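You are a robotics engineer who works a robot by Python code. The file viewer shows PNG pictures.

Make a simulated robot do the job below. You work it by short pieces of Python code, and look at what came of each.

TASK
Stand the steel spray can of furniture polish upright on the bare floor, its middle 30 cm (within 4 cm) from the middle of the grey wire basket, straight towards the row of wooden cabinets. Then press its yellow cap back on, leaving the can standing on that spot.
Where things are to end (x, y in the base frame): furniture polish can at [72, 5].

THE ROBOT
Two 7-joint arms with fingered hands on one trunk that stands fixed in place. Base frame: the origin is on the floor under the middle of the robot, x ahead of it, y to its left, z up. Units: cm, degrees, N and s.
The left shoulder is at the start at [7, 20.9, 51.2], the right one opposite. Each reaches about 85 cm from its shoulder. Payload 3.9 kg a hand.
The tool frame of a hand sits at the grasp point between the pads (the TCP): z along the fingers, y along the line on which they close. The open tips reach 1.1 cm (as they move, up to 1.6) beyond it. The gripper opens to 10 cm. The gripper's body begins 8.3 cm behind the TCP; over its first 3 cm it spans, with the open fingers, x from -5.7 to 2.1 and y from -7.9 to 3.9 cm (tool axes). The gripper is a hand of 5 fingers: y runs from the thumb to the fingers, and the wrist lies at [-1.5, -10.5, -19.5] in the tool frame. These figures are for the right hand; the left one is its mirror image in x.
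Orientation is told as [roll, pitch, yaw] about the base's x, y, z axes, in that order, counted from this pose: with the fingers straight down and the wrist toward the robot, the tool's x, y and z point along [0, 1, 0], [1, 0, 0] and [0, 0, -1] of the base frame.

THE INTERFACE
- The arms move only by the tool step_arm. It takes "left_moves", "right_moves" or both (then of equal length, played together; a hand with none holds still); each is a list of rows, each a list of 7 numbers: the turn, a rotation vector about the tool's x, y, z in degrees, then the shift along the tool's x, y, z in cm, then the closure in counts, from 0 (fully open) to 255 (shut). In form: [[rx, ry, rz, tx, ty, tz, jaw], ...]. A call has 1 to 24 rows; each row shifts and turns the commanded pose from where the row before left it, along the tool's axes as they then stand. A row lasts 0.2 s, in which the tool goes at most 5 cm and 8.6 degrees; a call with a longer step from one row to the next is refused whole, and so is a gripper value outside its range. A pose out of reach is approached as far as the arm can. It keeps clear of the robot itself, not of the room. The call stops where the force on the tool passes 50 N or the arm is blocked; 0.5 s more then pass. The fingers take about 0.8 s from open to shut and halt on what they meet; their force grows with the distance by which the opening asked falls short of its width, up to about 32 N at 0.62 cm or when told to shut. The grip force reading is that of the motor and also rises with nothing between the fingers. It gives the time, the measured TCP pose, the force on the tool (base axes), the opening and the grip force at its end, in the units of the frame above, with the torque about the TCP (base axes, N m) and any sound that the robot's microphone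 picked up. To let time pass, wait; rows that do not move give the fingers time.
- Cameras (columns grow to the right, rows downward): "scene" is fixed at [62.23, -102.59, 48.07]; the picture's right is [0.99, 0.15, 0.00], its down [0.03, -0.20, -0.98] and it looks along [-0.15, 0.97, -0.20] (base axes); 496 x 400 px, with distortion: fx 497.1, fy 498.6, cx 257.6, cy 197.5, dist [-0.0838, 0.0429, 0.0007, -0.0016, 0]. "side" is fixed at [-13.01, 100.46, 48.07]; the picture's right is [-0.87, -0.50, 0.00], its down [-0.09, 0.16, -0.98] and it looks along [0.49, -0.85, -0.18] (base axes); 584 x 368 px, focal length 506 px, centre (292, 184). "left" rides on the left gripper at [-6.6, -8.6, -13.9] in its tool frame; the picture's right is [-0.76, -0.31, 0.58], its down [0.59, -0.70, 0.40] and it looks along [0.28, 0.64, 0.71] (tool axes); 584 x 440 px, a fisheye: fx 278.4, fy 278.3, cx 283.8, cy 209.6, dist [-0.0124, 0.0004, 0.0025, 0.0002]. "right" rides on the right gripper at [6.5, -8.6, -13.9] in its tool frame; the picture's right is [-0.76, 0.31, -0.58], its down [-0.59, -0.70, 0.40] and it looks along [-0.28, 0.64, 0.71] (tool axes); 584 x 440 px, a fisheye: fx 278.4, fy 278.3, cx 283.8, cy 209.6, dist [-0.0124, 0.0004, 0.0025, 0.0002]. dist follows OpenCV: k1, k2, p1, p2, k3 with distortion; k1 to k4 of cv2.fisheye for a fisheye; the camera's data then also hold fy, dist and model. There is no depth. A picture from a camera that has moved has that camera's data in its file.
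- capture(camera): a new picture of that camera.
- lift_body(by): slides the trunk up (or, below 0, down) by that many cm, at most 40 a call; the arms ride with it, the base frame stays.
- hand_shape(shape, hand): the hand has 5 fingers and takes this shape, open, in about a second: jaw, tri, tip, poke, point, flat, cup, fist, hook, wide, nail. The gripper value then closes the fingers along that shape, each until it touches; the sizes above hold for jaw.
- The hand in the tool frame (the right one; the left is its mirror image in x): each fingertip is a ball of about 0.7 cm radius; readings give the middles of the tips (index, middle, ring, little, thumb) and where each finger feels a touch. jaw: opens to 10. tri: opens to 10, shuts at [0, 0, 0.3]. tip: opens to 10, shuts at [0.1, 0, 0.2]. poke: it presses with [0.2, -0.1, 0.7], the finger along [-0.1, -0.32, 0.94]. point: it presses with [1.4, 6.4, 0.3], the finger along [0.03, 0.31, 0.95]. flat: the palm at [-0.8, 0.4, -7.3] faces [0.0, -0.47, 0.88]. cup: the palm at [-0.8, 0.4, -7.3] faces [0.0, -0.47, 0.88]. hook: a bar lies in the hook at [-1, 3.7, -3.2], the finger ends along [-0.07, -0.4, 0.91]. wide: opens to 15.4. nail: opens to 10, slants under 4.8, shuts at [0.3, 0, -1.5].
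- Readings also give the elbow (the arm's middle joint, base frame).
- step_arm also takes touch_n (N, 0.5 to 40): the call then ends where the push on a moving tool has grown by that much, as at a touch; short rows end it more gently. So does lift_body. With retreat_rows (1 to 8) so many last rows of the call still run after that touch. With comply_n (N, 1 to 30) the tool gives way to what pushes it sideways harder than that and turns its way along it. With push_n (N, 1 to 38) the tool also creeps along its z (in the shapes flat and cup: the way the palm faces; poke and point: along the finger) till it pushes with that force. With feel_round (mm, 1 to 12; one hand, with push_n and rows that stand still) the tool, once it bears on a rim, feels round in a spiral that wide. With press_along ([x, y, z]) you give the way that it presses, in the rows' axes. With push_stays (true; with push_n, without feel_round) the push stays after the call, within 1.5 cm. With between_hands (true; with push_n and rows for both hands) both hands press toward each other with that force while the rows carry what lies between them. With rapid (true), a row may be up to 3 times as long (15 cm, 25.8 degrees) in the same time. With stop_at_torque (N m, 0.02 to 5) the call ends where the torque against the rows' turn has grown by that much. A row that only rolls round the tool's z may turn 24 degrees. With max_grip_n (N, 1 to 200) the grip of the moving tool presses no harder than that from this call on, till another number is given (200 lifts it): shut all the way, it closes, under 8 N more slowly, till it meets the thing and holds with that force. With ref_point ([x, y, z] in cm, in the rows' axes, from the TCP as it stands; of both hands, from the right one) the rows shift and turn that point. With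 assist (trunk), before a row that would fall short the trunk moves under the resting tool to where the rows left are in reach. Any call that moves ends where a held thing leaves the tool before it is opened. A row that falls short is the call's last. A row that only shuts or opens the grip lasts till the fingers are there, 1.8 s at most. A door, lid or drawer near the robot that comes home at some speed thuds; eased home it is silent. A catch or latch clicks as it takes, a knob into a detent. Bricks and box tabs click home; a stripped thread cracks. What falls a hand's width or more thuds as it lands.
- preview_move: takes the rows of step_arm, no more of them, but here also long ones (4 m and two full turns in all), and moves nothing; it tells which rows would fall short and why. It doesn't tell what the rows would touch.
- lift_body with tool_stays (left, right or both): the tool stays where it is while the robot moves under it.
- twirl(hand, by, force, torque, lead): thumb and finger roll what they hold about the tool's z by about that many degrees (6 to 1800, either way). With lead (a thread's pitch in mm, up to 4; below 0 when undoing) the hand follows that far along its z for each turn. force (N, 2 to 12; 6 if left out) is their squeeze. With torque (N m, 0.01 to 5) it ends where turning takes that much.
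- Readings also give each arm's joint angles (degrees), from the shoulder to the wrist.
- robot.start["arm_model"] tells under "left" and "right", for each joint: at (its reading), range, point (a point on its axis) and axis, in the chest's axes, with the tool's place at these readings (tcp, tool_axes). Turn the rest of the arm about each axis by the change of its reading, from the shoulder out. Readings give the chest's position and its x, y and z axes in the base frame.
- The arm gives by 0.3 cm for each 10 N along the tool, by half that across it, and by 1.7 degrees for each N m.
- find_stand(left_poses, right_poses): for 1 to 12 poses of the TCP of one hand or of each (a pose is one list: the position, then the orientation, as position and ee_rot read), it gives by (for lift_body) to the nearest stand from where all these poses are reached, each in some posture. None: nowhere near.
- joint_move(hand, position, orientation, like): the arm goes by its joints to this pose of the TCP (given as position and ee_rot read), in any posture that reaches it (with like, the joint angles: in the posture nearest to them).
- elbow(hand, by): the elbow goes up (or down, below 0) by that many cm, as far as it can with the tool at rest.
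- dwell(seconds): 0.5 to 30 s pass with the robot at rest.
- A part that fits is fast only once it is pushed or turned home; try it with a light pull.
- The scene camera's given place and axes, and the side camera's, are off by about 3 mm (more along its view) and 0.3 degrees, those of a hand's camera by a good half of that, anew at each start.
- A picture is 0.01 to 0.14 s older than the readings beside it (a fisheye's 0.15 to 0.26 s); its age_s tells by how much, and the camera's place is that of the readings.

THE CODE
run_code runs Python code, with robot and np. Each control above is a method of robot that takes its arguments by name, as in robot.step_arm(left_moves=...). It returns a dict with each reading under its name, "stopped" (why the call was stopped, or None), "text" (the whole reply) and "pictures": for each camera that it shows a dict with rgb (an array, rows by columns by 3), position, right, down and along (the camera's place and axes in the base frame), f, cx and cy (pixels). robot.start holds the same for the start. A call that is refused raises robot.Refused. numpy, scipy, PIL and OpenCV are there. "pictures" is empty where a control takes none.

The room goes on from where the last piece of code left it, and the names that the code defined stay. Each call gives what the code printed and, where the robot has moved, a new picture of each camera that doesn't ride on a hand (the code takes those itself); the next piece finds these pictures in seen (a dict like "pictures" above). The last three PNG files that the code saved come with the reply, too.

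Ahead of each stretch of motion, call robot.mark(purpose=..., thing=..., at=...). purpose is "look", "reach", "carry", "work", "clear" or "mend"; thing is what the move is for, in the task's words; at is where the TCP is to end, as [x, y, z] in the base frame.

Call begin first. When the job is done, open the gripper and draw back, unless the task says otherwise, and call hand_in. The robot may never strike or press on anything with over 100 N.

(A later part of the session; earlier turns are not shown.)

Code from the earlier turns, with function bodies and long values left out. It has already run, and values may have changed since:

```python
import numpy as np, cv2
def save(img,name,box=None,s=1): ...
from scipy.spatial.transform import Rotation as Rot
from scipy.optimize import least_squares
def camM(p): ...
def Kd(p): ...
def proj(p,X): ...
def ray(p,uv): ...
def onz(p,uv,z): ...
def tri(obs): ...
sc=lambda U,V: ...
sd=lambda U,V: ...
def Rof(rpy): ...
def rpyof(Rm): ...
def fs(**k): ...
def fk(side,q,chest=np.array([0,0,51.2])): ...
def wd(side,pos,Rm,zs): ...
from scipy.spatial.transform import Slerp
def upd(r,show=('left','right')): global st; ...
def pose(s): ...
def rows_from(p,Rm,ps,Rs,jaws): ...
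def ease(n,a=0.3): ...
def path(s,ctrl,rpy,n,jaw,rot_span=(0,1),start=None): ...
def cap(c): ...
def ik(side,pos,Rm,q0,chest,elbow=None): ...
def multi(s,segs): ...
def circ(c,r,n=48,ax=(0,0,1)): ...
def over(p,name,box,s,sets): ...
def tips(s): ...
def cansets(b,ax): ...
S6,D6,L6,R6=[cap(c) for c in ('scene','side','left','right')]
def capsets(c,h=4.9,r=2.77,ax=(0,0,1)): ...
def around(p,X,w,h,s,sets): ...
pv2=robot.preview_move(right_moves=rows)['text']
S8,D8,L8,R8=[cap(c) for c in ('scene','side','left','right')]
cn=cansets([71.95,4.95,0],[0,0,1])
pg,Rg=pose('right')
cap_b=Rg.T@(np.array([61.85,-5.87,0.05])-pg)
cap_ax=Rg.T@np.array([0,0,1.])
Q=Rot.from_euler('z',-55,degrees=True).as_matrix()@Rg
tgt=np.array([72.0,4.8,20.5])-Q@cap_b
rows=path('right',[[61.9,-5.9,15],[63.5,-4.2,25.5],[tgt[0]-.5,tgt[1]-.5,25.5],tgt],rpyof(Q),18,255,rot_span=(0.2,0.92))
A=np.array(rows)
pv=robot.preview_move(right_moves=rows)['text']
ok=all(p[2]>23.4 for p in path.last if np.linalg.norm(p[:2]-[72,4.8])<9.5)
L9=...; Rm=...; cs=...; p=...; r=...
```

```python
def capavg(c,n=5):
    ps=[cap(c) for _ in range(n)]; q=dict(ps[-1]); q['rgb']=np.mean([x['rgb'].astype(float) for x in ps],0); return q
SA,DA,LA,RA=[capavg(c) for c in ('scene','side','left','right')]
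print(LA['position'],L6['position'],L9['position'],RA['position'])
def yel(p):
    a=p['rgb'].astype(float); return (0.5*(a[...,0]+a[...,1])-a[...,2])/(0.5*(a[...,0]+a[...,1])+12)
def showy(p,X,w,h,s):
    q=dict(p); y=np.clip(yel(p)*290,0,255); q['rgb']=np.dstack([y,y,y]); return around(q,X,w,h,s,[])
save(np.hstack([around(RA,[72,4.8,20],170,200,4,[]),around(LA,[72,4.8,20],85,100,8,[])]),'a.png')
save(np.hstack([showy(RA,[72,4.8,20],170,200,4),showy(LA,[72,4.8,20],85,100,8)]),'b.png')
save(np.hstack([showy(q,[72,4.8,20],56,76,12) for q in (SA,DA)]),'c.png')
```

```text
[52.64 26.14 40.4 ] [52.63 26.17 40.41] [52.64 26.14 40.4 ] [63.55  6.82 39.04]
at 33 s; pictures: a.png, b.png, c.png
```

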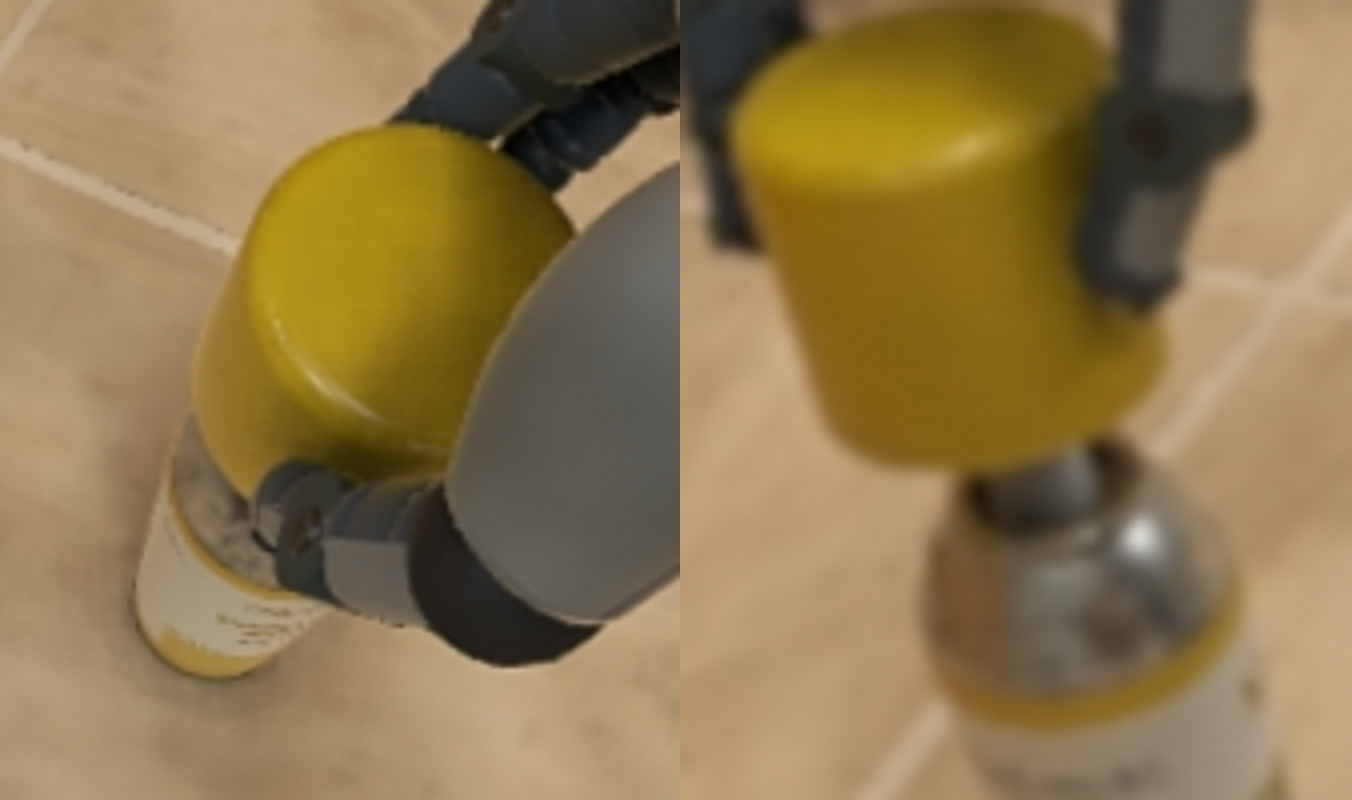

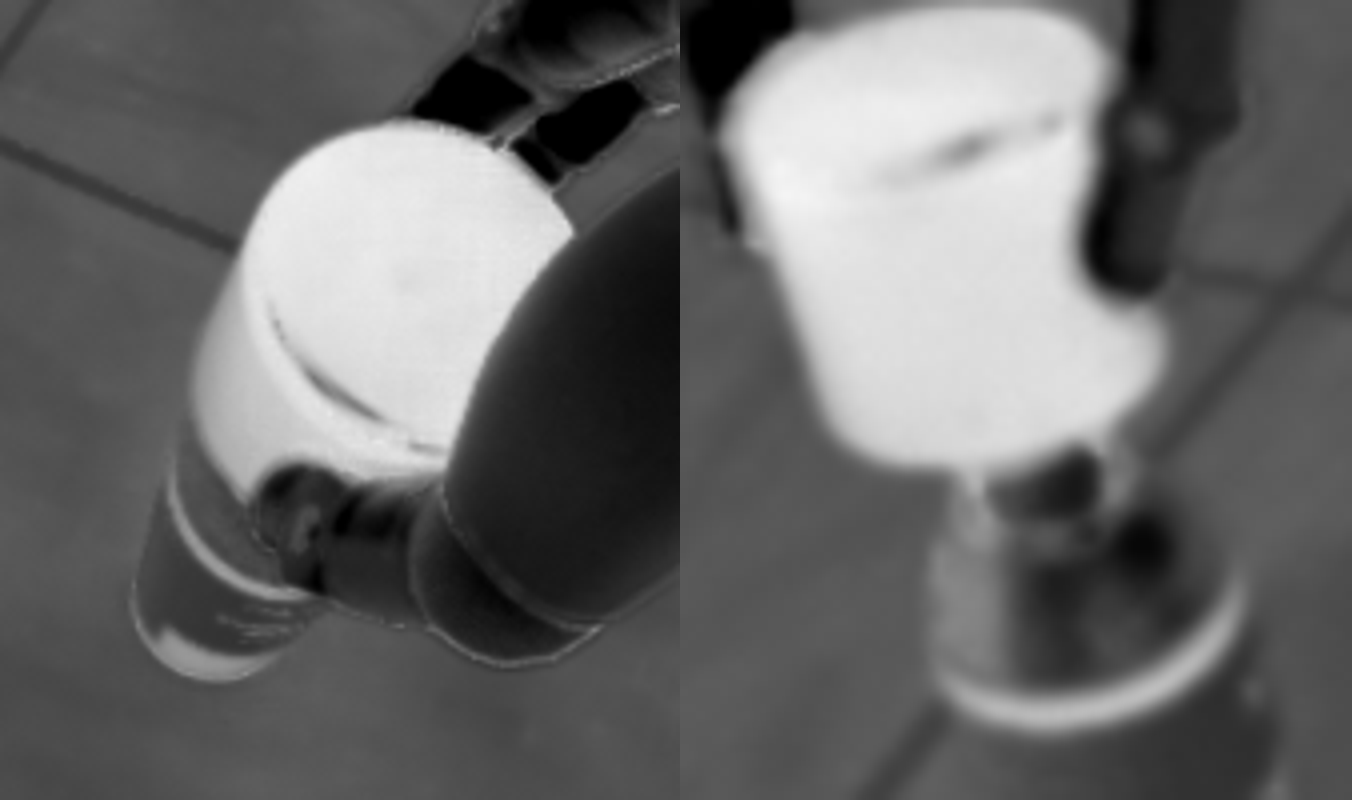

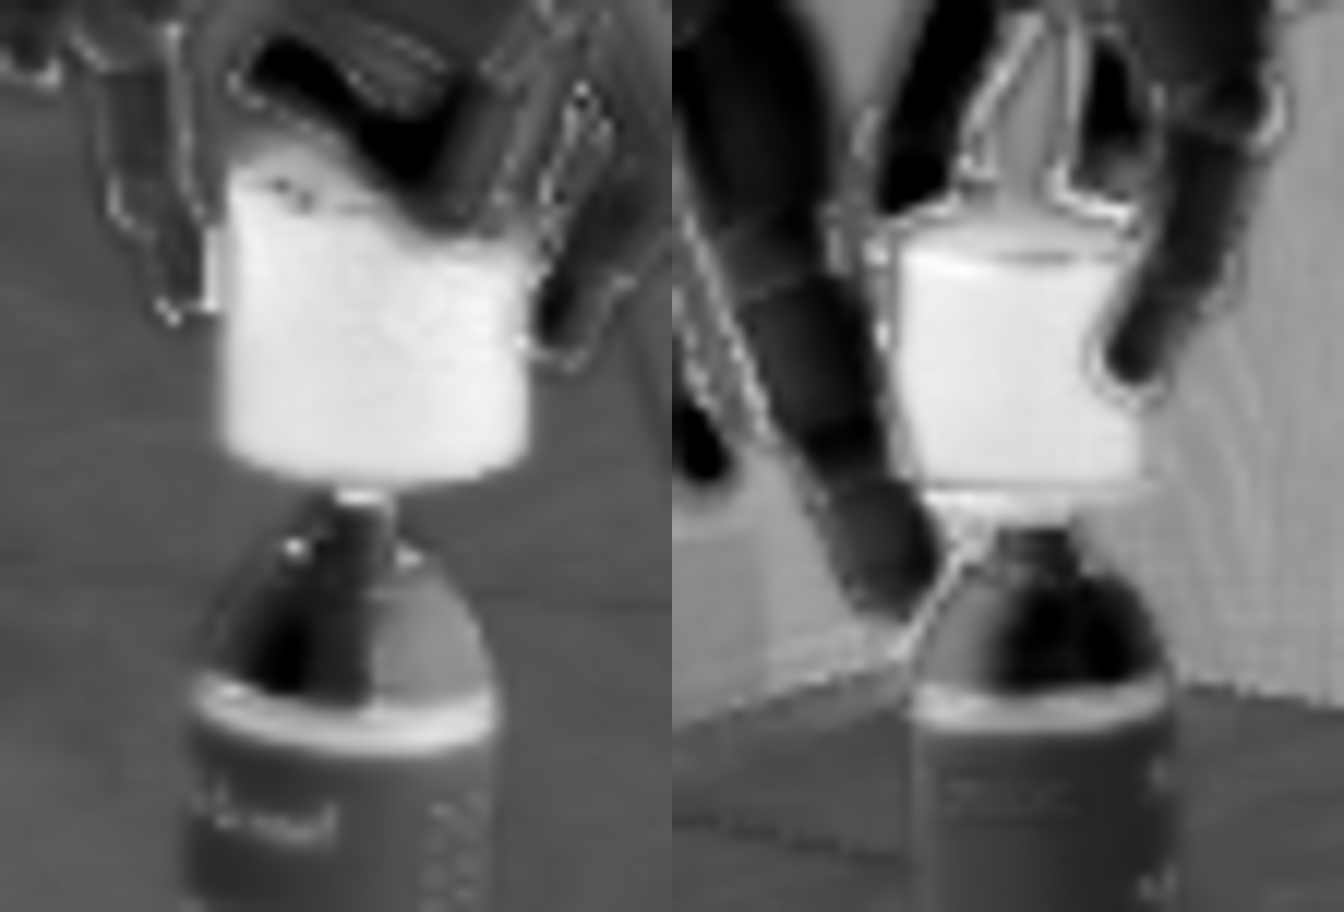

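```python
from scipy.ndimage import map_coordinates, gaussian_filter1d
from scipy.spatial import ConvexHull
def unz(p,X,w,h,s,pts,x0=0):
    u,v=proj(p,X)[0].astype(int); return (np.array(pts,float)-[x0,0])/s-.5+[u-w//2,v-h//2]
X0=[72,4.8,20]
obs={
 'R':dict(p=RA,cap=unz(RA,X0,170,200,4,[(565,222),(540,185),(470,135),(420,124),(370,128),(330,141),(290,169),(262,205),(243,248),(225,286),(205,333),(194,370),(195,415),(208,450),(230,482)]),
          ring=unz(RA,X0,170,200,4,[(174,522),(190,553),(210,575),(235,590),(262,599),(285,601)])),
 'L':dict(p=LA,cap=unz(LA,X0,85,100,8,[(1095,45),(1060,16),(1010,6),(950,10),(890,20),(830,38),(780,62),(745,95),(733,135),(745,195),(782,300),(800,355),(820,410),(845,445),(885,465),(935,469),(1000,463),(1060,446),(1115,415),(1150,385),(1167,350)],680),
          ring=unz(LA,X0,85,100,8,[(960,706),(1000,725),(1050,732),(1100,726),(1150,707),(1195,675),(1225,645)],680)),
 'S':dict(p=SA,cap=unz(SA,X0,56,76,12,[(226,200),(221,340),(220,380),(220,420),(240,458),(280,474),(320,482),(420,486),(460,482),(500,471),(527,440),(529,400),(531,270),(260,150),(290,143)]),
          ring=unz(SA,X0,56,76,12,[(220,727),(260,742),(300,751),(350,756),(400,757),(440,753),(475,744)])),
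 'D':dict(p=DA,cap=unz(DA,X0,56,76,12,[(891,260),(893,310),(895,360),(940,493),(980,497),(1020,497),(1060,496),(1100,493),(1135,487),(1155,450),(1153,420),(930,216),(1085,210)],672),
          ring=unz(DA,X0,56,76,12,[(940,729),(980,733),(1020,733),(1060,731),(1100,725),(1135,717)],672))}
def hull(p,X):
    U=proj(p,X); H=ConvexHull(U); return H.equations
def sdist(eq,pts):
    d=pts@eq[:,:2].T+eq[:,2]; i=d.argmax(1); return d.max(1),eq[i,:2]
def capX(c,ax,r,h,fl=0.35):
    ax=np.array(ax,float);ax/=np.linalg.norm(ax);c=np.array(c,float)
    return np.vstack([circ(c,r,90,ax)]+[circ(c+ax*(h-fl+fl*np.sin(a)),r-fl+fl*np.cos(a),90,ax) for a in np.radians([0,22,45,67,90])])
def refine(p,pts,nr,w=1.2,mode='rgb'):
    out=[];t=np.arange(-4,4.01,.1); im=p['rgb'].astype(float)
    for q,n in zip(pts,nr):
        tt=np.array([-n[1],n[0]]); pr=0
        for k in (-1,0,1):
            c=q+tt*k+t[:,None]*n; pr=pr+np.array([map_coordinates(im[...,j],[c[:,1],c[:,0]],order=3,mode='nearest') for j in range(3)])
        g=np.linalg.norm(gaussian_filter1d(pr,5,axis=1,order=1),axis=0); g[np.abs(t)>w]=0
        out.append(q+n*t[g.argmax()])
    return np.array(out)
for k,o in obs.items():
    o['cap2']=refine(o['p'],o['cap'],sdist(hull(o['p'],capX([72.1,4.8,20.5],[0,0,1],2.72,5)),o['cap'])[1])
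    o['ring2']=refine(o['p'],o['ring'],sdist(hull(o['p'],circ([72,4.8,15.4],2.65,90)),o['ring'])[1],0.9)
# body side edges to pin the horizontal offsets
obs['S']['body']=unz(SA,X0,56,76,12,[(190,770),(187,830),(184,880),(498,770),(495,830),(492,880)])
obs['D']['body']=unz(DA,X0,56,76,12,[(912,770),(914,830),(916,880),(1176,770),(1178,830),(1180,880)],672)
obs['L']['body']=unz(LA,X0,85,100,8,[(948,735),(965,785),(1262,670),(1280,725)],680)
obs['R']['body']=unz(RA,X0,170,200,4,[(160,500),(150,535),(140,570),(305,622),(285,642)])
bodyX=lambda r:np.vstack([circ([72,4.8,z],r,90) for z in (0.2,5,10,15.4)])
for k,o in obs.items(): o['body2']=refine(o['p'],o['body'],sdist(hull(o['p'],bodyX(2.65)),o['body'])[1])
def fitall(keys,sfx='2'):
    def f(x):
        e=[]
        for i,k in enumerate(keys):
            o=obs[k]; d=x[9+2*i:11+2*i]
            e+=list(sdist(hull(o['p'],capX(x[:3],[x[3],x[4],1],x[5],x[6])),o['cap'+sfx]-d)[0])
            e+=list(sdist(hull(o['p'],circ([72,4.8,x[8]],x[7],90)),o['ring'+sfx]-d)[0])
            e+=list(sdist(hull(o['p'],bodyX(x[7])),o['body'+sfx]-d)[0]*.7)
            e+=list(d*0.15)
        return np.r_[e,(x[5]-2.72)*3,(x[6]-5)*2,(x[7]-2.65)*3]
    s=least_squares(f,np.r_[72.1,4.8,20.5,0,0,2.72,5,2.65,15.4,np.zeros(2*len(keys))],loss='soft_l1',f_scale=.3,diff_step=None,x_scale=.1)
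    print(keys,sfx,'cap',s.x[:3],'tilt deg',np.degrees(s.x[3:5]),'r,h,rcan,zring',s.x[5:9],'off',s.x[9:],'rms',np.sqrt(np.mean(s.fun**2)).round(2)); return s
s=fitall('RLSD'); fitall('RLSD',''); fitall('RSD'); fitall('RLS'); fitall('LSD');fitall('RS')
print(s.fun.round(1))
```

```text
RLSD 2 cap [72.2   4.77 20.4 ] tilt deg [-1.94 -2.51] r,h,rcan,zring [ 2.76  5.23  2.73 15.23] off [-1.88  1.57 -2.2  -2.71  1.52 -1.15  0.84  1.79] rms 0.44
RLSD  cap [72.18  4.79 20.47] tilt deg [-1.24 -3.31] r,h,rcan,zring [ 2.74  5.14  2.78 15.29] off [-2.39  1.51 -2.25 -2.46  1.42 -0.77  1.09  1.88] rms 0.42
RSD 2 cap [72.21  4.79 20.42] tilt deg [-1.5  -2.49] r,h,rcan,zring [ 2.75  5.21  2.7  15.35] off [-2.02  2.04  1.44 -0.78  0.91  2.03] rms 0.3
RLS 2 cap [72.18  4.78 20.37] tilt deg [-1.84 -2.65] r,h,rcan,zring [ 2.76  5.23  2.73 15.08] off [-1.68  1.17 -2.34 -2.98  1.59 -1.52] rms 0.41
LSD 2 cap [72.31  4.63 21.28] tilt deg [-2.24 -1.87] r,h,rcan,zring [ 2.73  5.18  2.73 16.19] off [-0.09  3.46  0.92  2.97  0.94  5.36] rms 0.32
RS 2 cap [72.2   4.79 20.44] tilt deg [-1.57 -2.56] r,h,rcan,zring [ 2.75  5.21  2.7  15.34] off [-2.03  2.    1.48 -0.78] rms 0.29
[-0.6  0.   0.1  0.1 -0.3 -0.2 -0.   0.   0.4  0.1 -0.  -0.4  0.5  0.4
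  0.  -0.4 -0.2  0.  -0.1  0.1 -0.3  0.1 -0.1 -0.2 -0.2  0.2 -0.3  0.2
  0.3 -0.2 -0.   0.2  0.   0.3  0.6  0.4 -0.1  0.4 -0.2 -0.   0.1 -0.2
 -0.3 -0.8 -0.1 -0.6 -0.5  0.  -0.   1.4  0.8  1.1  1.1  1.3  1.2  1.3
 -0.   0.1  0.5 -0.1 -0.3 -0.4 -0.2  0.  -0.  -0.3  0.   0.   0.2  0.3
  0.1  0.1 -0.1 -0.1  0.  -1.8  0.2 -0.1 -0.2 -0.3 -0.   0.  -0.2 -0.1
 -0.3  0.6  0.3 -0.1 -0.2 -0.1  0.2 -0.2  0.3  0.3 -0.2  0.3  0.1  0.1
  0.2  0.2  0.2  0.5 -1.4 -0.4 -0.2 -0.3 -0.4 -0.5 -0.4 -0.1 -0.3 -0.2
 -0.2 -0.1 -0.  -0.4  0.3  0.1  0.3  0.1  0.5  0.2]
at 33 s; pictures: none, as the robot has not moved
```

```python
p,Rm=pose('right')
cb=np.array([72.2,4.79,20.42]); ax=np.array([np.radians(-1.6),np.radians(-2.6),1]); ax/=np.linalg.norm(ax)
cap_b=Rm.T@(cb-p); cap_ax=Rm.T@ax
Q=Rot.from_rotvec(np.cross(ax,[0,0,1])).as_matrix()@Rm
fr=np.array([.3,.7,1,1,1,1]); zs=[20.15,19.55,18.8,18.05,17.55,17.3]
Rs=Slerp([0,1],Rot.from_matrix([Rm,Q]))(fr).as_matrix()
ps=[np.array([cb[0]+(72-cb[0])*f,cb[1]+(4.8-cb[1])*f,z])-Rq@cap_b for f,z,Rq in zip(fr,zs,Rs)]
print(ps[-1],rpyof(Q))
rows=rows_from(p,Rm,ps,Rs,[255]*6)
r=upd(robot.step_arm(right_moves=rows,touch_n=3),('right',))
SB,DB,LB,RB=[capavg(c,3) for c in ('scene','side','left','right')]
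p,Rm=pose('right'); print('cap bottom',p+Rm@cap_b,'axis',np.degrees(Rm@cap_ax)[:2])
X1=[72,4.8,18]
save(np.hstack([around(RB,X1,170,200,4,[]),around(LB,X1,85,100,8,[])]),'a.png')
save(np.hstack([around(q,X1,56,76,12,[]) for q in (SB,DB)]),'b.png')
```

```text
[71.91  4.95 20.44] [17.39  1.59 -4.54]
t 35.1 stopped None
  right [71.67, 4.87, 20.51] [17.7, 1.6, -5.1] F [-0.6, 0.1, -0.6] T [0.02, 0.0, 0.0] w 4.36 gf 27.8
   | right joints allow a turn about the tool's z of: [30.0, -70.0]
   | trunk travel left (down, up): [-5.3, 78.7]
   | chest position: [-0.02, 0.01, 41.27]
cap bottom [71.76  4.73 17.37] axis [-0.02 -0.32]
at 35 s; pictures: scene, side, a.png, b.png
```

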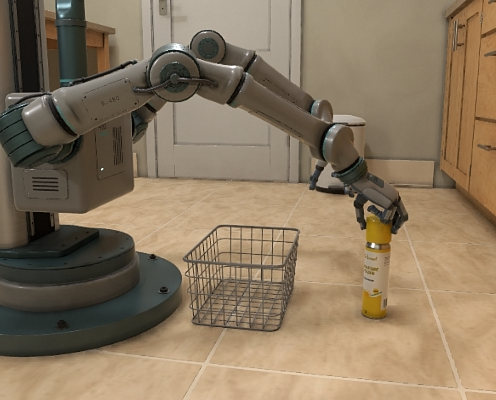

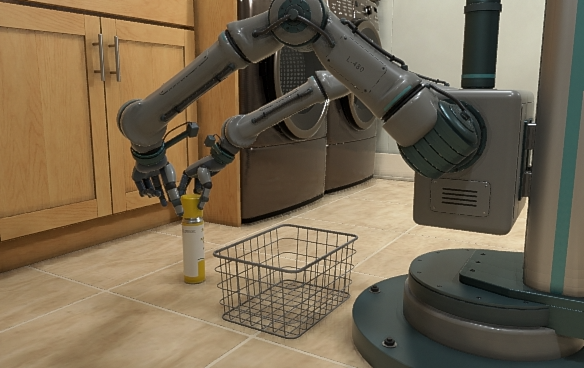

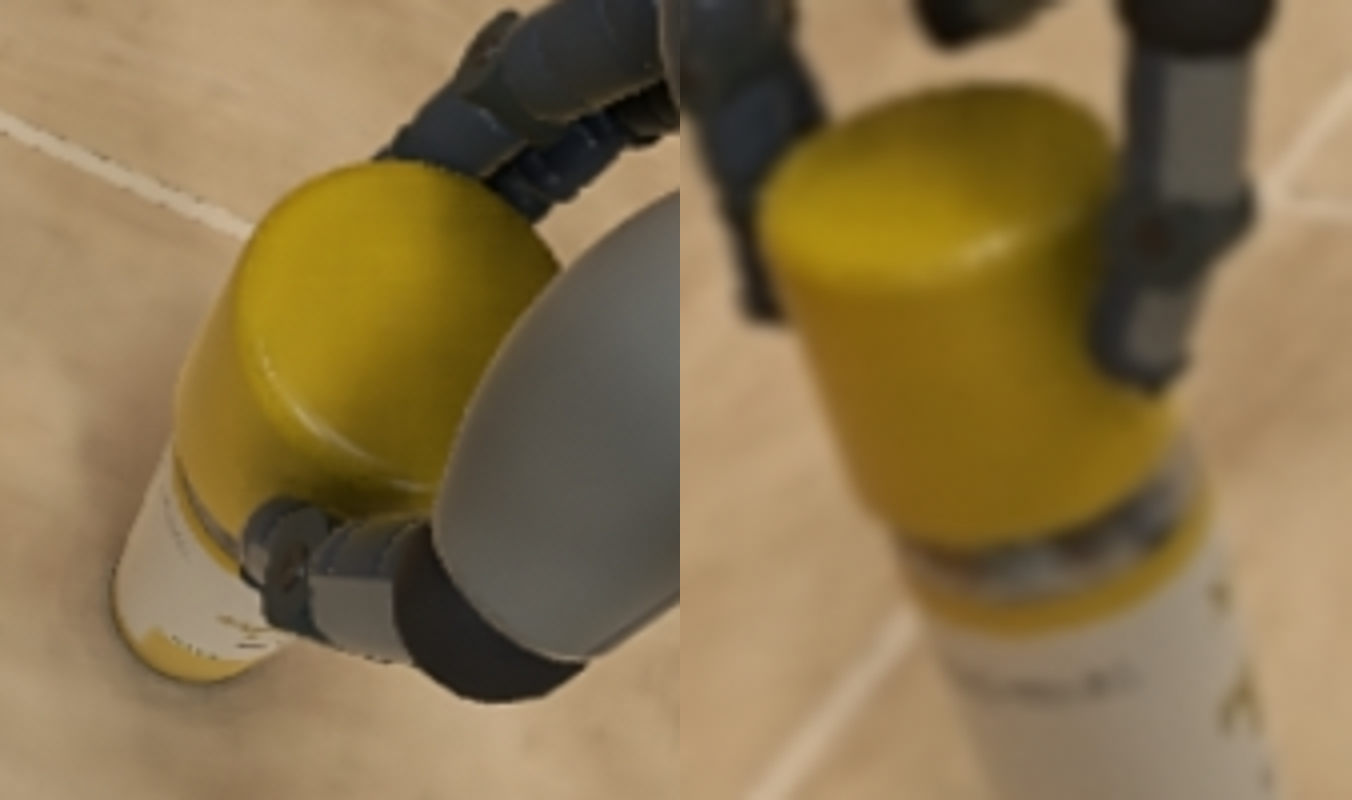

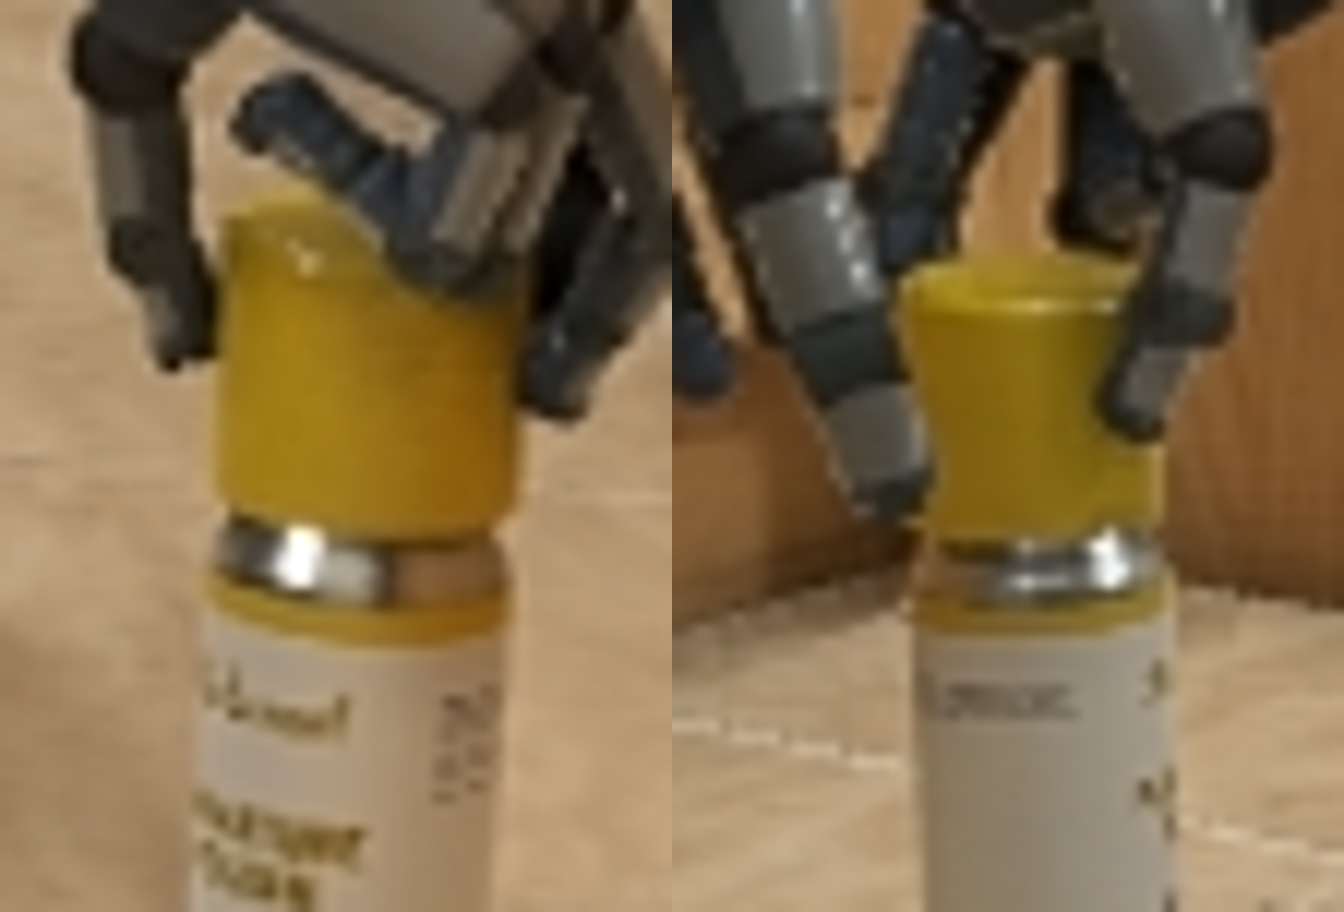

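```python
obsA=obs
obs={
 'R':dict(p=RB,cap=unz(RB,X1,170,200,4,[(548,252),(520,210),(455,170),(405,159),(355,163),(315,177),(275,205),(247,240),(227,284),(209,322),(189,368),(177,406),(178,450),(192,486),(214,517)]),
          ring=unz(RB,X1,170,200,4,[(178,505),(193,535),(212,558),(232,575)]),
          body=unz(RB,X1,170,200,4,[(160,465),(143,505),(126,545),(265,658)])),
 'L':dict(p=LB,cap=unz(LB,X1,85,100,8,[(1100,118),(1060,92),(1000,82),(940,87),(880,103),(830,127),(785,160),(762,205),(775,265),(812,365),(832,420),(852,475),(880,520),(915,541),(965,547),(1030,539),(1090,520),(1140,488),(1172,450),(1180,420)],680),
          ring=unz(LB,X1,85,100,8,[(925,607),(960,628),(1010,635),(1060,629),(1110,611),(1160,580),(1192,548)],680),
          body=unz(LB,X1,85,100,8,[(925,640),(950,705),(975,770),(1232,580),(1255,660)],680)),
 'S':dict(p=SB,cap=unz(SB,X1,56,76,12,[(222,250),(216,400),(215,440),(214,470),(235,508),(275,524),(400,539),(440,537),(490,524),(517,490),(519,450),(255,207),(285,198)]),
          ring=unz(SB,X1,56,76,12,[(232,619),(272,634),(312,643),(362,648),(412,649),(452,645),(487,636)]),
          body=unz(SB,X1,56,76,12,[(202,662),(199,722),(196,772),(510,662),(507,722),(504,772)])),
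 'D':dict(p=DB,cap=unz(DB,X1,56,76,12,[(902,305),(950,539),(990,541),(1030,540),(1065,538),(1140,528),(1163,500),(1161,465),(960,263),(1000,256),(1040,254)],672),
          ring=unz(DB,X1,56,76,12,[(940,633),(980,637),(1020,637),(1060,635),(1100,629),(1135,621)],672),
          body=unz(DB,X1,56,76,12,[(912,674),(914,734),(916,784),(1176,674),(1178,734),(1180,784)],672))}
for k,o in obs.items():
    o['cap2']=refine(o['p'],o['cap'],sdist(hull(o['p'],capX([72,4.8,17.3],[0,0,1],2.72,5)),o['cap'])[1],0.9)
    o['ring2']=refine(o['p'],o['ring'],sdist(hull(o['p'],circ([72,4.8,15.4],2.65,90)),o['ring'])[1],0.9)
    o['body2']=refine(o['p'],o['body'],sdist(hull(o['p'],bodyX(2.65)),o['body'])[1])
def fitall(keys,sfx='2',z0=17.3):
    def f(x):
        e=[]
        for i,k in enumerate(keys):
            o=obs[k]; d=x[9+2*i:11+2*i]
            e+=list(sdist(hull(o['p'],capX(x[:3],[x[3],x[4],1],x[5],x[6])),o['cap'+sfx]-d)[0])
            e+=list(sdist(hull(o['p'],circ([72,4.8,x[8]],x[7],90)),o['ring'+sfx]-d)[0])
            e+=list(sdist(hull(o['p'],bodyX(x[7])),o['body'+sfx]-d)[0]*.7)
            e+=list(d*0.15)
        return np.r_[e,(x[5]-2.74)*5,(x[6]-5.15)*4,(x[7]-2.69)*5,(x[8]-15.35)*5]
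    s=least_squares(f,np.r_[72,4.8,z0,0,0,2.72,5,2.65,15.4,np.zeros(2*len(keys))],loss='soft_l1',f_scale=.3,x_scale=.1)
    print(keys,sfx,'cap',s.x[:3],'tilt deg',np.degrees(s.x[3:5]),'dims',s.x[5:9],'off',s.x[9:],'rms',np.sqrt(np.mean(s.fun**2)).round(2)); return s
fitall('RLSD'); fitall('RLSD',''); fitall('RSD'); fitall('RS'); fitall('LSD')
for a,b in ((SA,SB),(DA,DB),(LA,LB)):
    u,v=proj(a,[72,4.8,11])[0].astype(int)
    g=lambda q:np.float32(q['rgb'].mean(2))[v-16:v+16,u-20:u+20]
    print(cv2.phaseCorrelate(g(a),g(b),cv2.createHanningWindow((40,32),cv2.CV_32F)))
```

```text
RLSD 2 cap [72.05  4.9  17.36] tilt deg [-0.95 -1.48] dims [ 2.76  5.22  2.7  15.3 ] off [-0.67  4.18 -2.36 -1.33  1.43 -0.8   1.14  1.87] rms 0.43
RLSD  cap [72.01  4.97 17.4 ] tilt deg [-0.59 -1.79] dims [ 2.75  5.24  2.76 15.35] off [-0.07  4.13 -1.79 -1.47  1.37 -0.59  1.26  1.82] rms 0.31
RSD 2 cap [72.02  4.87 17.41] tilt deg [-0.6  -1.38] dims [ 2.76  5.15  2.69 15.38] off [-0.9   4.08  1.48 -0.5   1.08  2.06] rms 0.29
RS 2 cap [72.02  4.88 17.42] tilt deg [-0.27 -1.49] dims [ 2.76  5.13  2.69 15.38] off [-0.91  4.14  1.45 -0.49] rms 0.32
LSD 2 cap [72.19  4.83 17.45] tilt deg [-1.17 -0.55] dims [ 2.77  5.2   2.74 15.41] off [-1.5  -0.69  0.96 -0.4   1.31  2.23] rms 0.36
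((-0.02103922052511109, -0.029439580406851462), 1.0020519769750535)
((-0.019871552122317837, 0.05895665902509606), 0.9911670263856649)
((0.07301045145653617, -0.16930613705348918), 0.9206631943583489)
at 35 s; pictures: none, as the robot has not moved
```

```python
p,Rm=pose('right')
cb=np.array([72.03,4.88,17.4]); ax=np.array([np.radians(-0.5),np.radians(-1.2),1]); ax/=np.linalg.norm(ax)
cap_b=Rm.T@(cb-p); cap_ax=Rm.T@ax
Q=Rot.from_rotvec(np.cross(ax,[0,0,1])).as_matrix()@Rm
zs=[17.15,16.85,16.55,16.3,16.1,15.9,15.7,15.5,15.3,15.1]; fr=np.array([.5]+[1]*9)
Rs=Slerp([0,1],Rot.from_matrix([Rm,Q]))(fr).as_matrix()
ps=[np.array([cb[0]+(72.01-cb[0])*f,cb[1]+(4.81-cb[1])*f,z])-Rq@cap_b for f,z,Rq in zip(fr,zs,Rs)]
robot.mark(purpose='work',thing='yellow cap',at=[float(ps[-1][0]),float(ps[-1][1]),18.8])
r=upd(robot.step_arm(right_moves=rows_from(p,Rm,ps,Rs,[255]*10),touch_n=4),('right',))
SC,DC,LC,RC=[capavg(c,3) for c in ('scene','side','left','right')]
p,Rm=pose('right'); print('cap bottom',p+Rm@cap_b,'axis',np.degrees(Rm@cap_ax)[:2])
save(np.hstack([around(RC,X1,170,200,4,[]),around(LC,X1,85,100,8,[])]),'a.png')
save(np.hstack([around(q,X1,56,76,12,[]) for q in (SC,DC)]),'b.png')
def canshift(A,B):
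    for a,b in zip(A,B):
        u,v=proj(a,[72,4.8,10])[0].astype(int)
        g=lambda q:np.float32(q['rgb'].mean(2))[v-16:v+16,u-20:u+20].copy()
        print(np.round(cv2.phaseCorrelate(g(a),g(b),cv2.createHanningWindow((40,32),cv2.CV_32F))[0],2),end=' ')
    print()
canshift((SA,DA,LA),(SC,DC,LC))
```

```text
t 37.0 stopped stopped in row 7 (right hand): the force on the tool changed by as much as was asked; the commanded pose now lies on the row's line, as far along as the tool got
  right [71.9, 4.88, 19.31] [16.1, 1.9, -5.2] F [-0.6, -0.7, -0.1] T [-0.05, 0.03, 0.01] w 4.38 gf 27.9
   | right joints allow a turn about the tool's z of: [30.0, -60.0]
   | trunk travel left (down, up): [-5.4, 78.6]
   | chest position: [-0.02, 0.01, 41.26]
   | stopped in row 7 (right hand): the force on the tool changed by as much as was asked; the commanded pose now lies on the row's line, as far along as the tool got
cap bottom [72.24  4.8  16.2 ] axis [-0.06  0.37]
[0.2  0.14] [ 0.06 -0.07] [-0.32 -0.01]
at 37 s; pictures: scene, side, a.png, b.png
```

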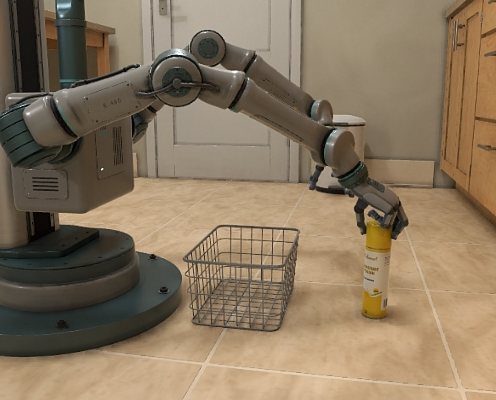

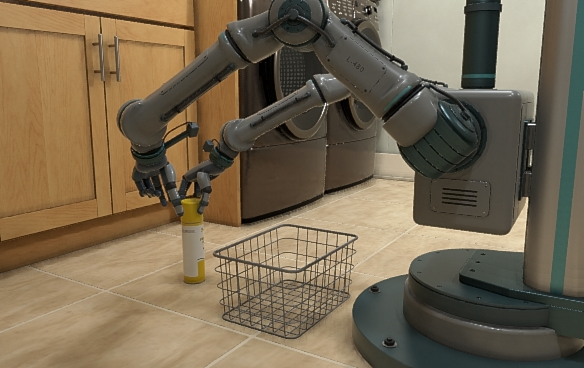

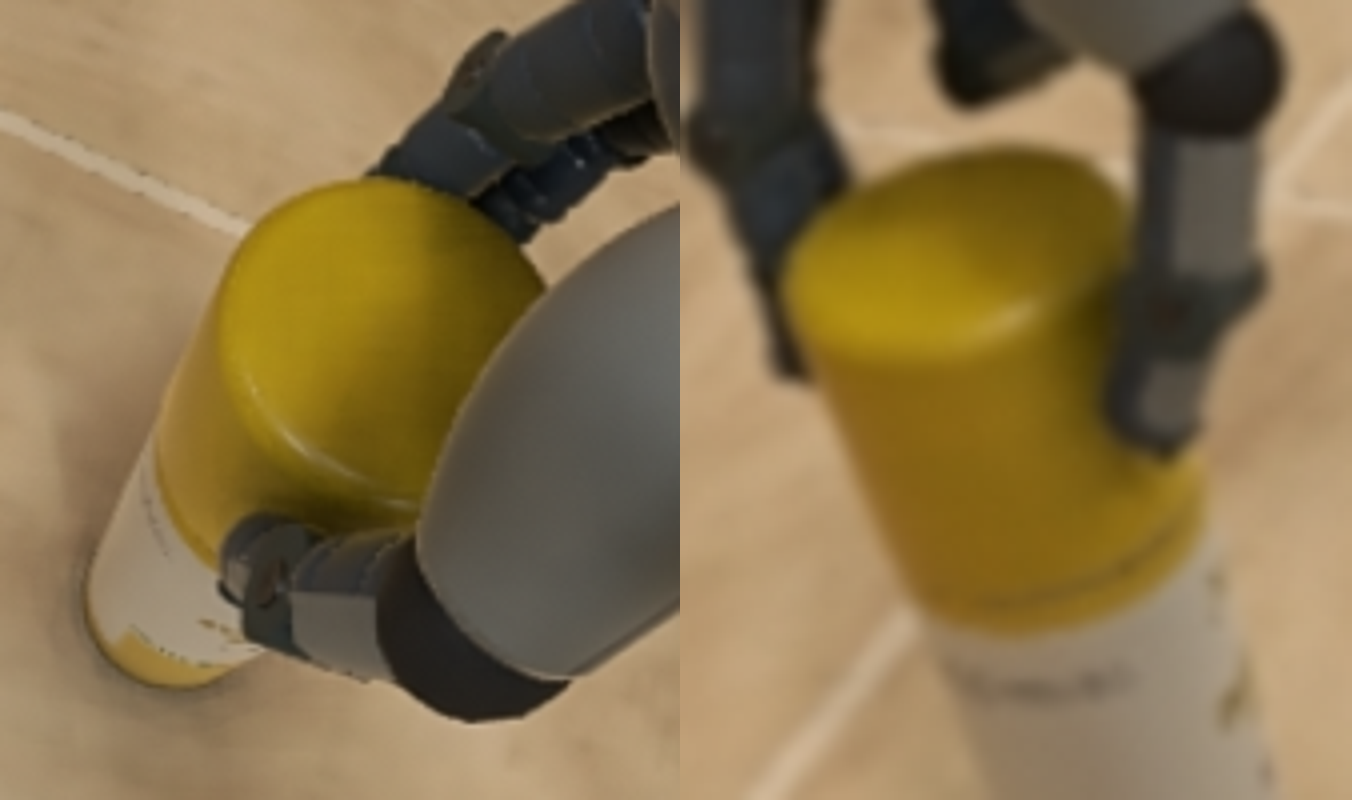

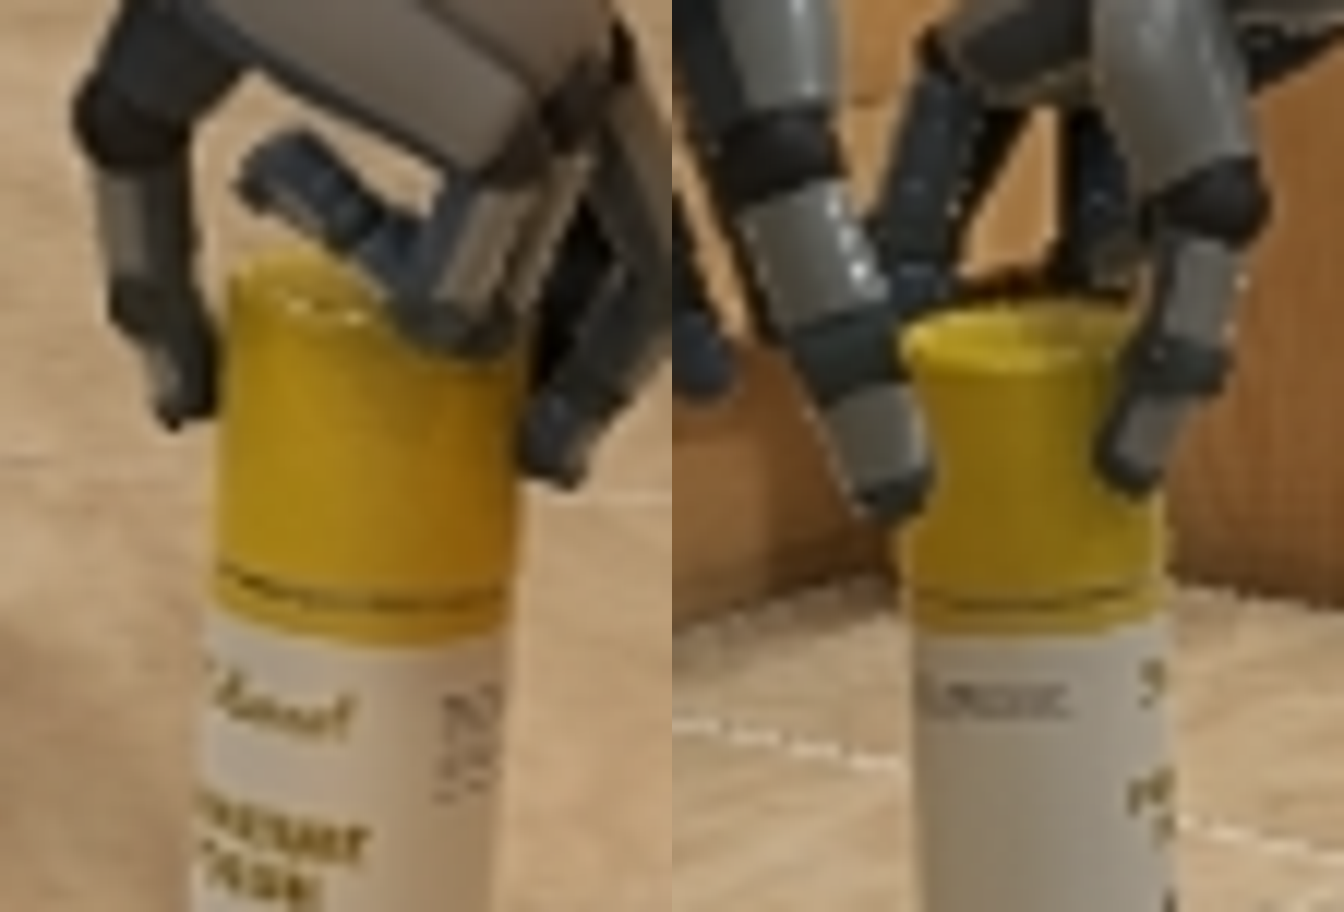

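```python
p,Rm=pose('right')
dz=Rm.T@np.array([0,0,-0.15])
r=robot.step_arm(right_moves=[[0,0,0,*dz,255]]*11,touch_n=28)
upd(r,('right',)); print(r['right_fingertips'],r.get('right_touch'))
SE,DE,LE,RE=[capavg(c,3) for c in ('scene','side','left','right')]
p,Rm=pose('right'); print('cap bottom',p+Rm@cap_b,'axis',np.degrees(Rm@cap_ax)[:2])
save(np.hstack([around(RE,X1,170,200,4,[]),around(LE,X1,85,100,8,[])]),'a.png')
save(np.hstack([around(q,X1,56,76,12,[]) for q in (SE,DE)]),'b.png')
canshift((SA,DA,LA),(SE,DE,LE))
```

```text
t 39.5 stopped None
  right [72.06, 4.91, 19.18] [16.6, 1.2, -5.2] F [-3.4, -2.6, 21.8] T [0.05, 0.17, 0.02] w 4.38 gf 27.6
   | right joints allow a turn about the tool's z of: [20.0, -60.0]
   | trunk travel left (down, up): [-5.4, 78.6]
   | chest position: [-0.02, 0.02, 41.27]
   | heard: snap
[[0.82, 3.1, 0.35], [-0.94, 3.26, 0.26], [-2.26, -1.85, -5.57], [-3.26, -1.49, -6.3], [0.16, -3.23, 0.23]] [[0.83, 2.85, -0.13], [-0.72, 2.8, 0.41], None, None, [0.19, -2.72, 0.25]]
cap bottom [72.44  4.86 16.07] axis [-0.8  -0.07]
[0.09 0.01] [-0.74  0.04] [-0.08  0.8 ]
at 40 s; pictures: scene, side, a.png, b.png
```

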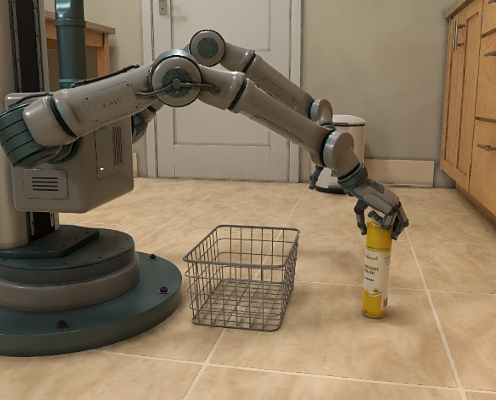

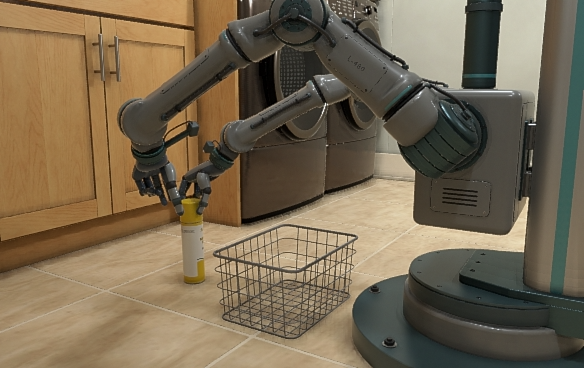

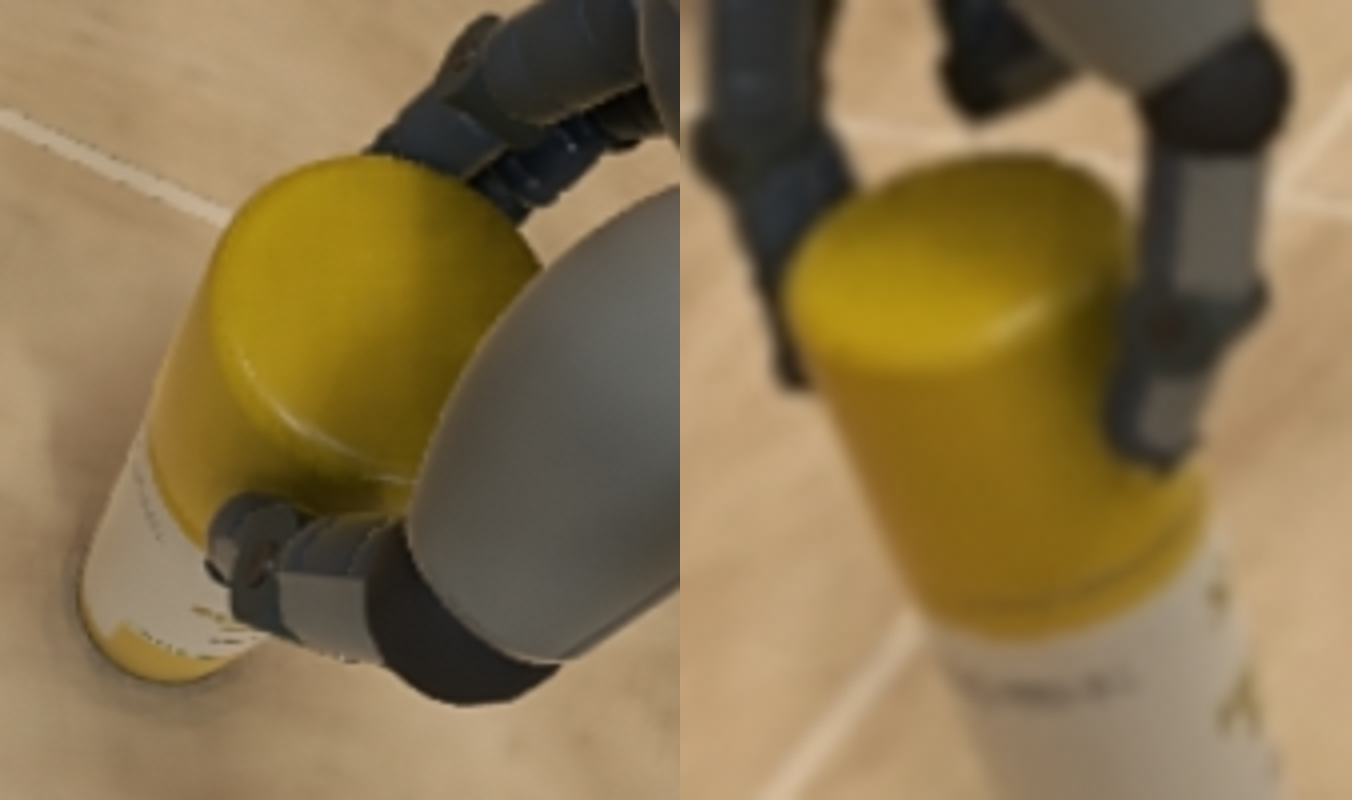

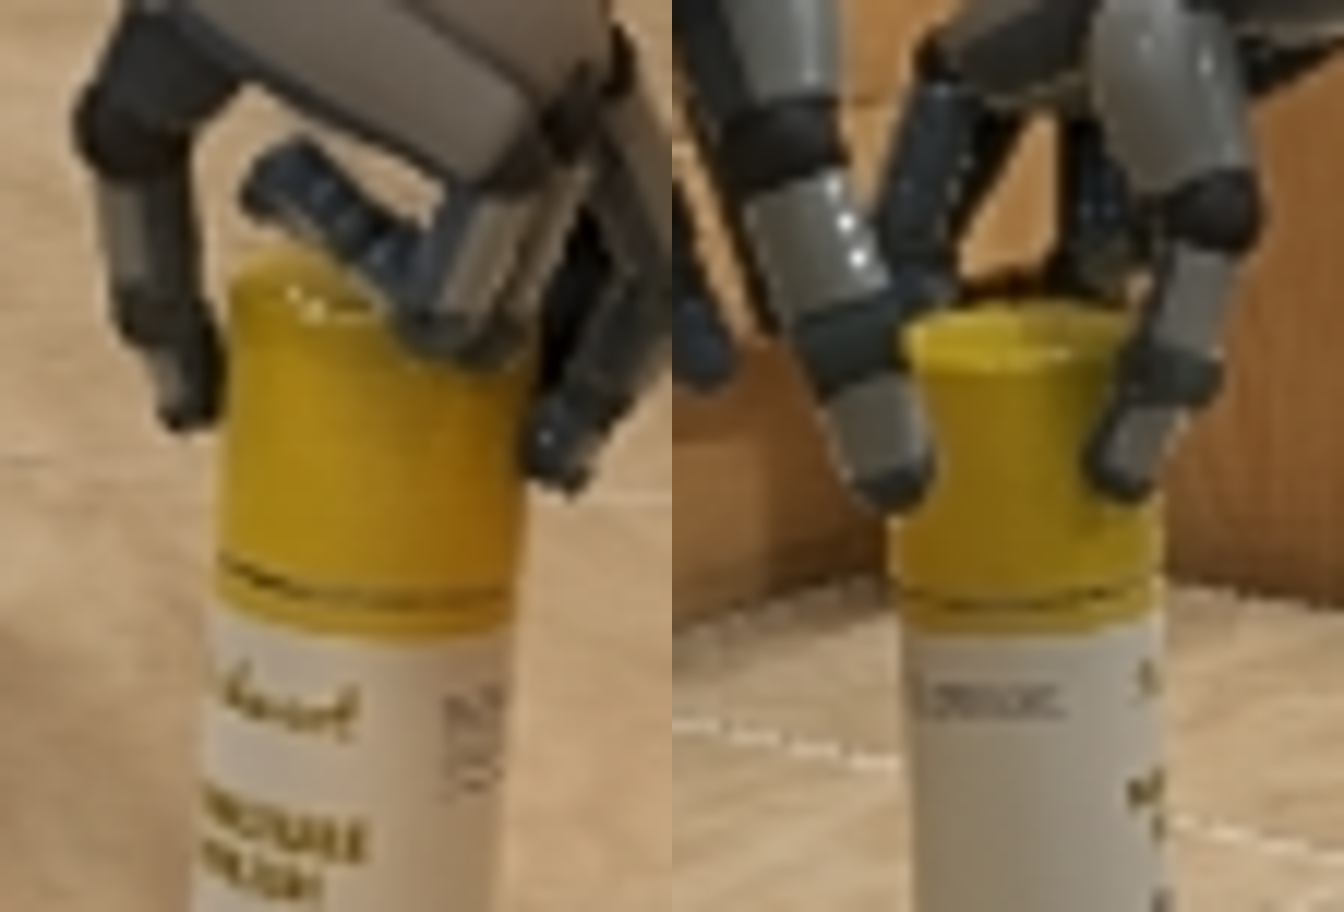

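```python
robot.mark(purpose='clear',thing='yellow cap',at=[62,-12,32])
up=-dz/0.15
r=upd(robot.step_arm(right_moves=[[0,0,0,*(up*h),255] for h in (0.4,0.6,0.4)]),('right',))
if -1.5<r['right_contact_force'][2]<7:
    r=upd(robot.step_arm(right_moves=[[0]*6+[j] for j in (122,90,45)]),('right',)); print(r.get('right_touch'))
SF,DF,LF=[capavg(c,2) for c in ('scene','side','left')]
save(np.hstack([around(q,[72,4.8,13],70,130,6,[]) for q in (SF,DF)]+[around(LF,[72,4.8,14],105,195,4,[])[:780]]),'b.png')
canshift((SA,DA,LA),(SF,DF,LF))
```

```text
t 40.4 stopped None
  right [71.83, 4.84, 19.43] [16.3, 1.8, -5.1] F [0.3, -0.6, 4.5] T [-0.04, -0.02, -0.01] w 4.38 gf 27.7
   | right joints allow a turn about the tool's z of: [20.0, -60.0]
   | trunk travel left (down, up): [-5.4, 78.6]
   | chest position: [0.06, 0.01, 41.2]
t 42.7 stopped None
  right [71.74, 4.85, 19.33] [16.2, 1.8, -5.1] F [-0.3, -0.2, 0.2] T [-0.01, -0.01, -0.01] w 8.22 gf 0.1
   | right joints allow a turn about the tool's z of: [20.0, -60.0]
   | trunk travel left (down, up): [-5.4, 78.6]
   | chest position: [0.08, 0.01, 41.23]
None
Traceback (most recent call last):
  File "code24", line 8, in <module>
    save(np.hstack([around(q,[72,4.8,13],70,130,6,[]) for q in (SF,DF)]+[around(LF,[72,4.8,14],105,195,4,[])[:780]]),'b.png')
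         ~~~~~~~~~^^^^^^^^^^^^^^^^^^^^^^^^^^^^^^^^^^^^^^^^^^^^^^^^^^^^^^^^^^^^^^^^^^^^^^^^^^^^^^^^^^^^^^^^^^^^^^^^^^
ValueError: all the input array dimensions except for the concatenation axis must match exactly, but along dimension 0, the array at index 0 has size 780 and the array at index 2 has size 776
at 43 s; pictures: scene, side
```

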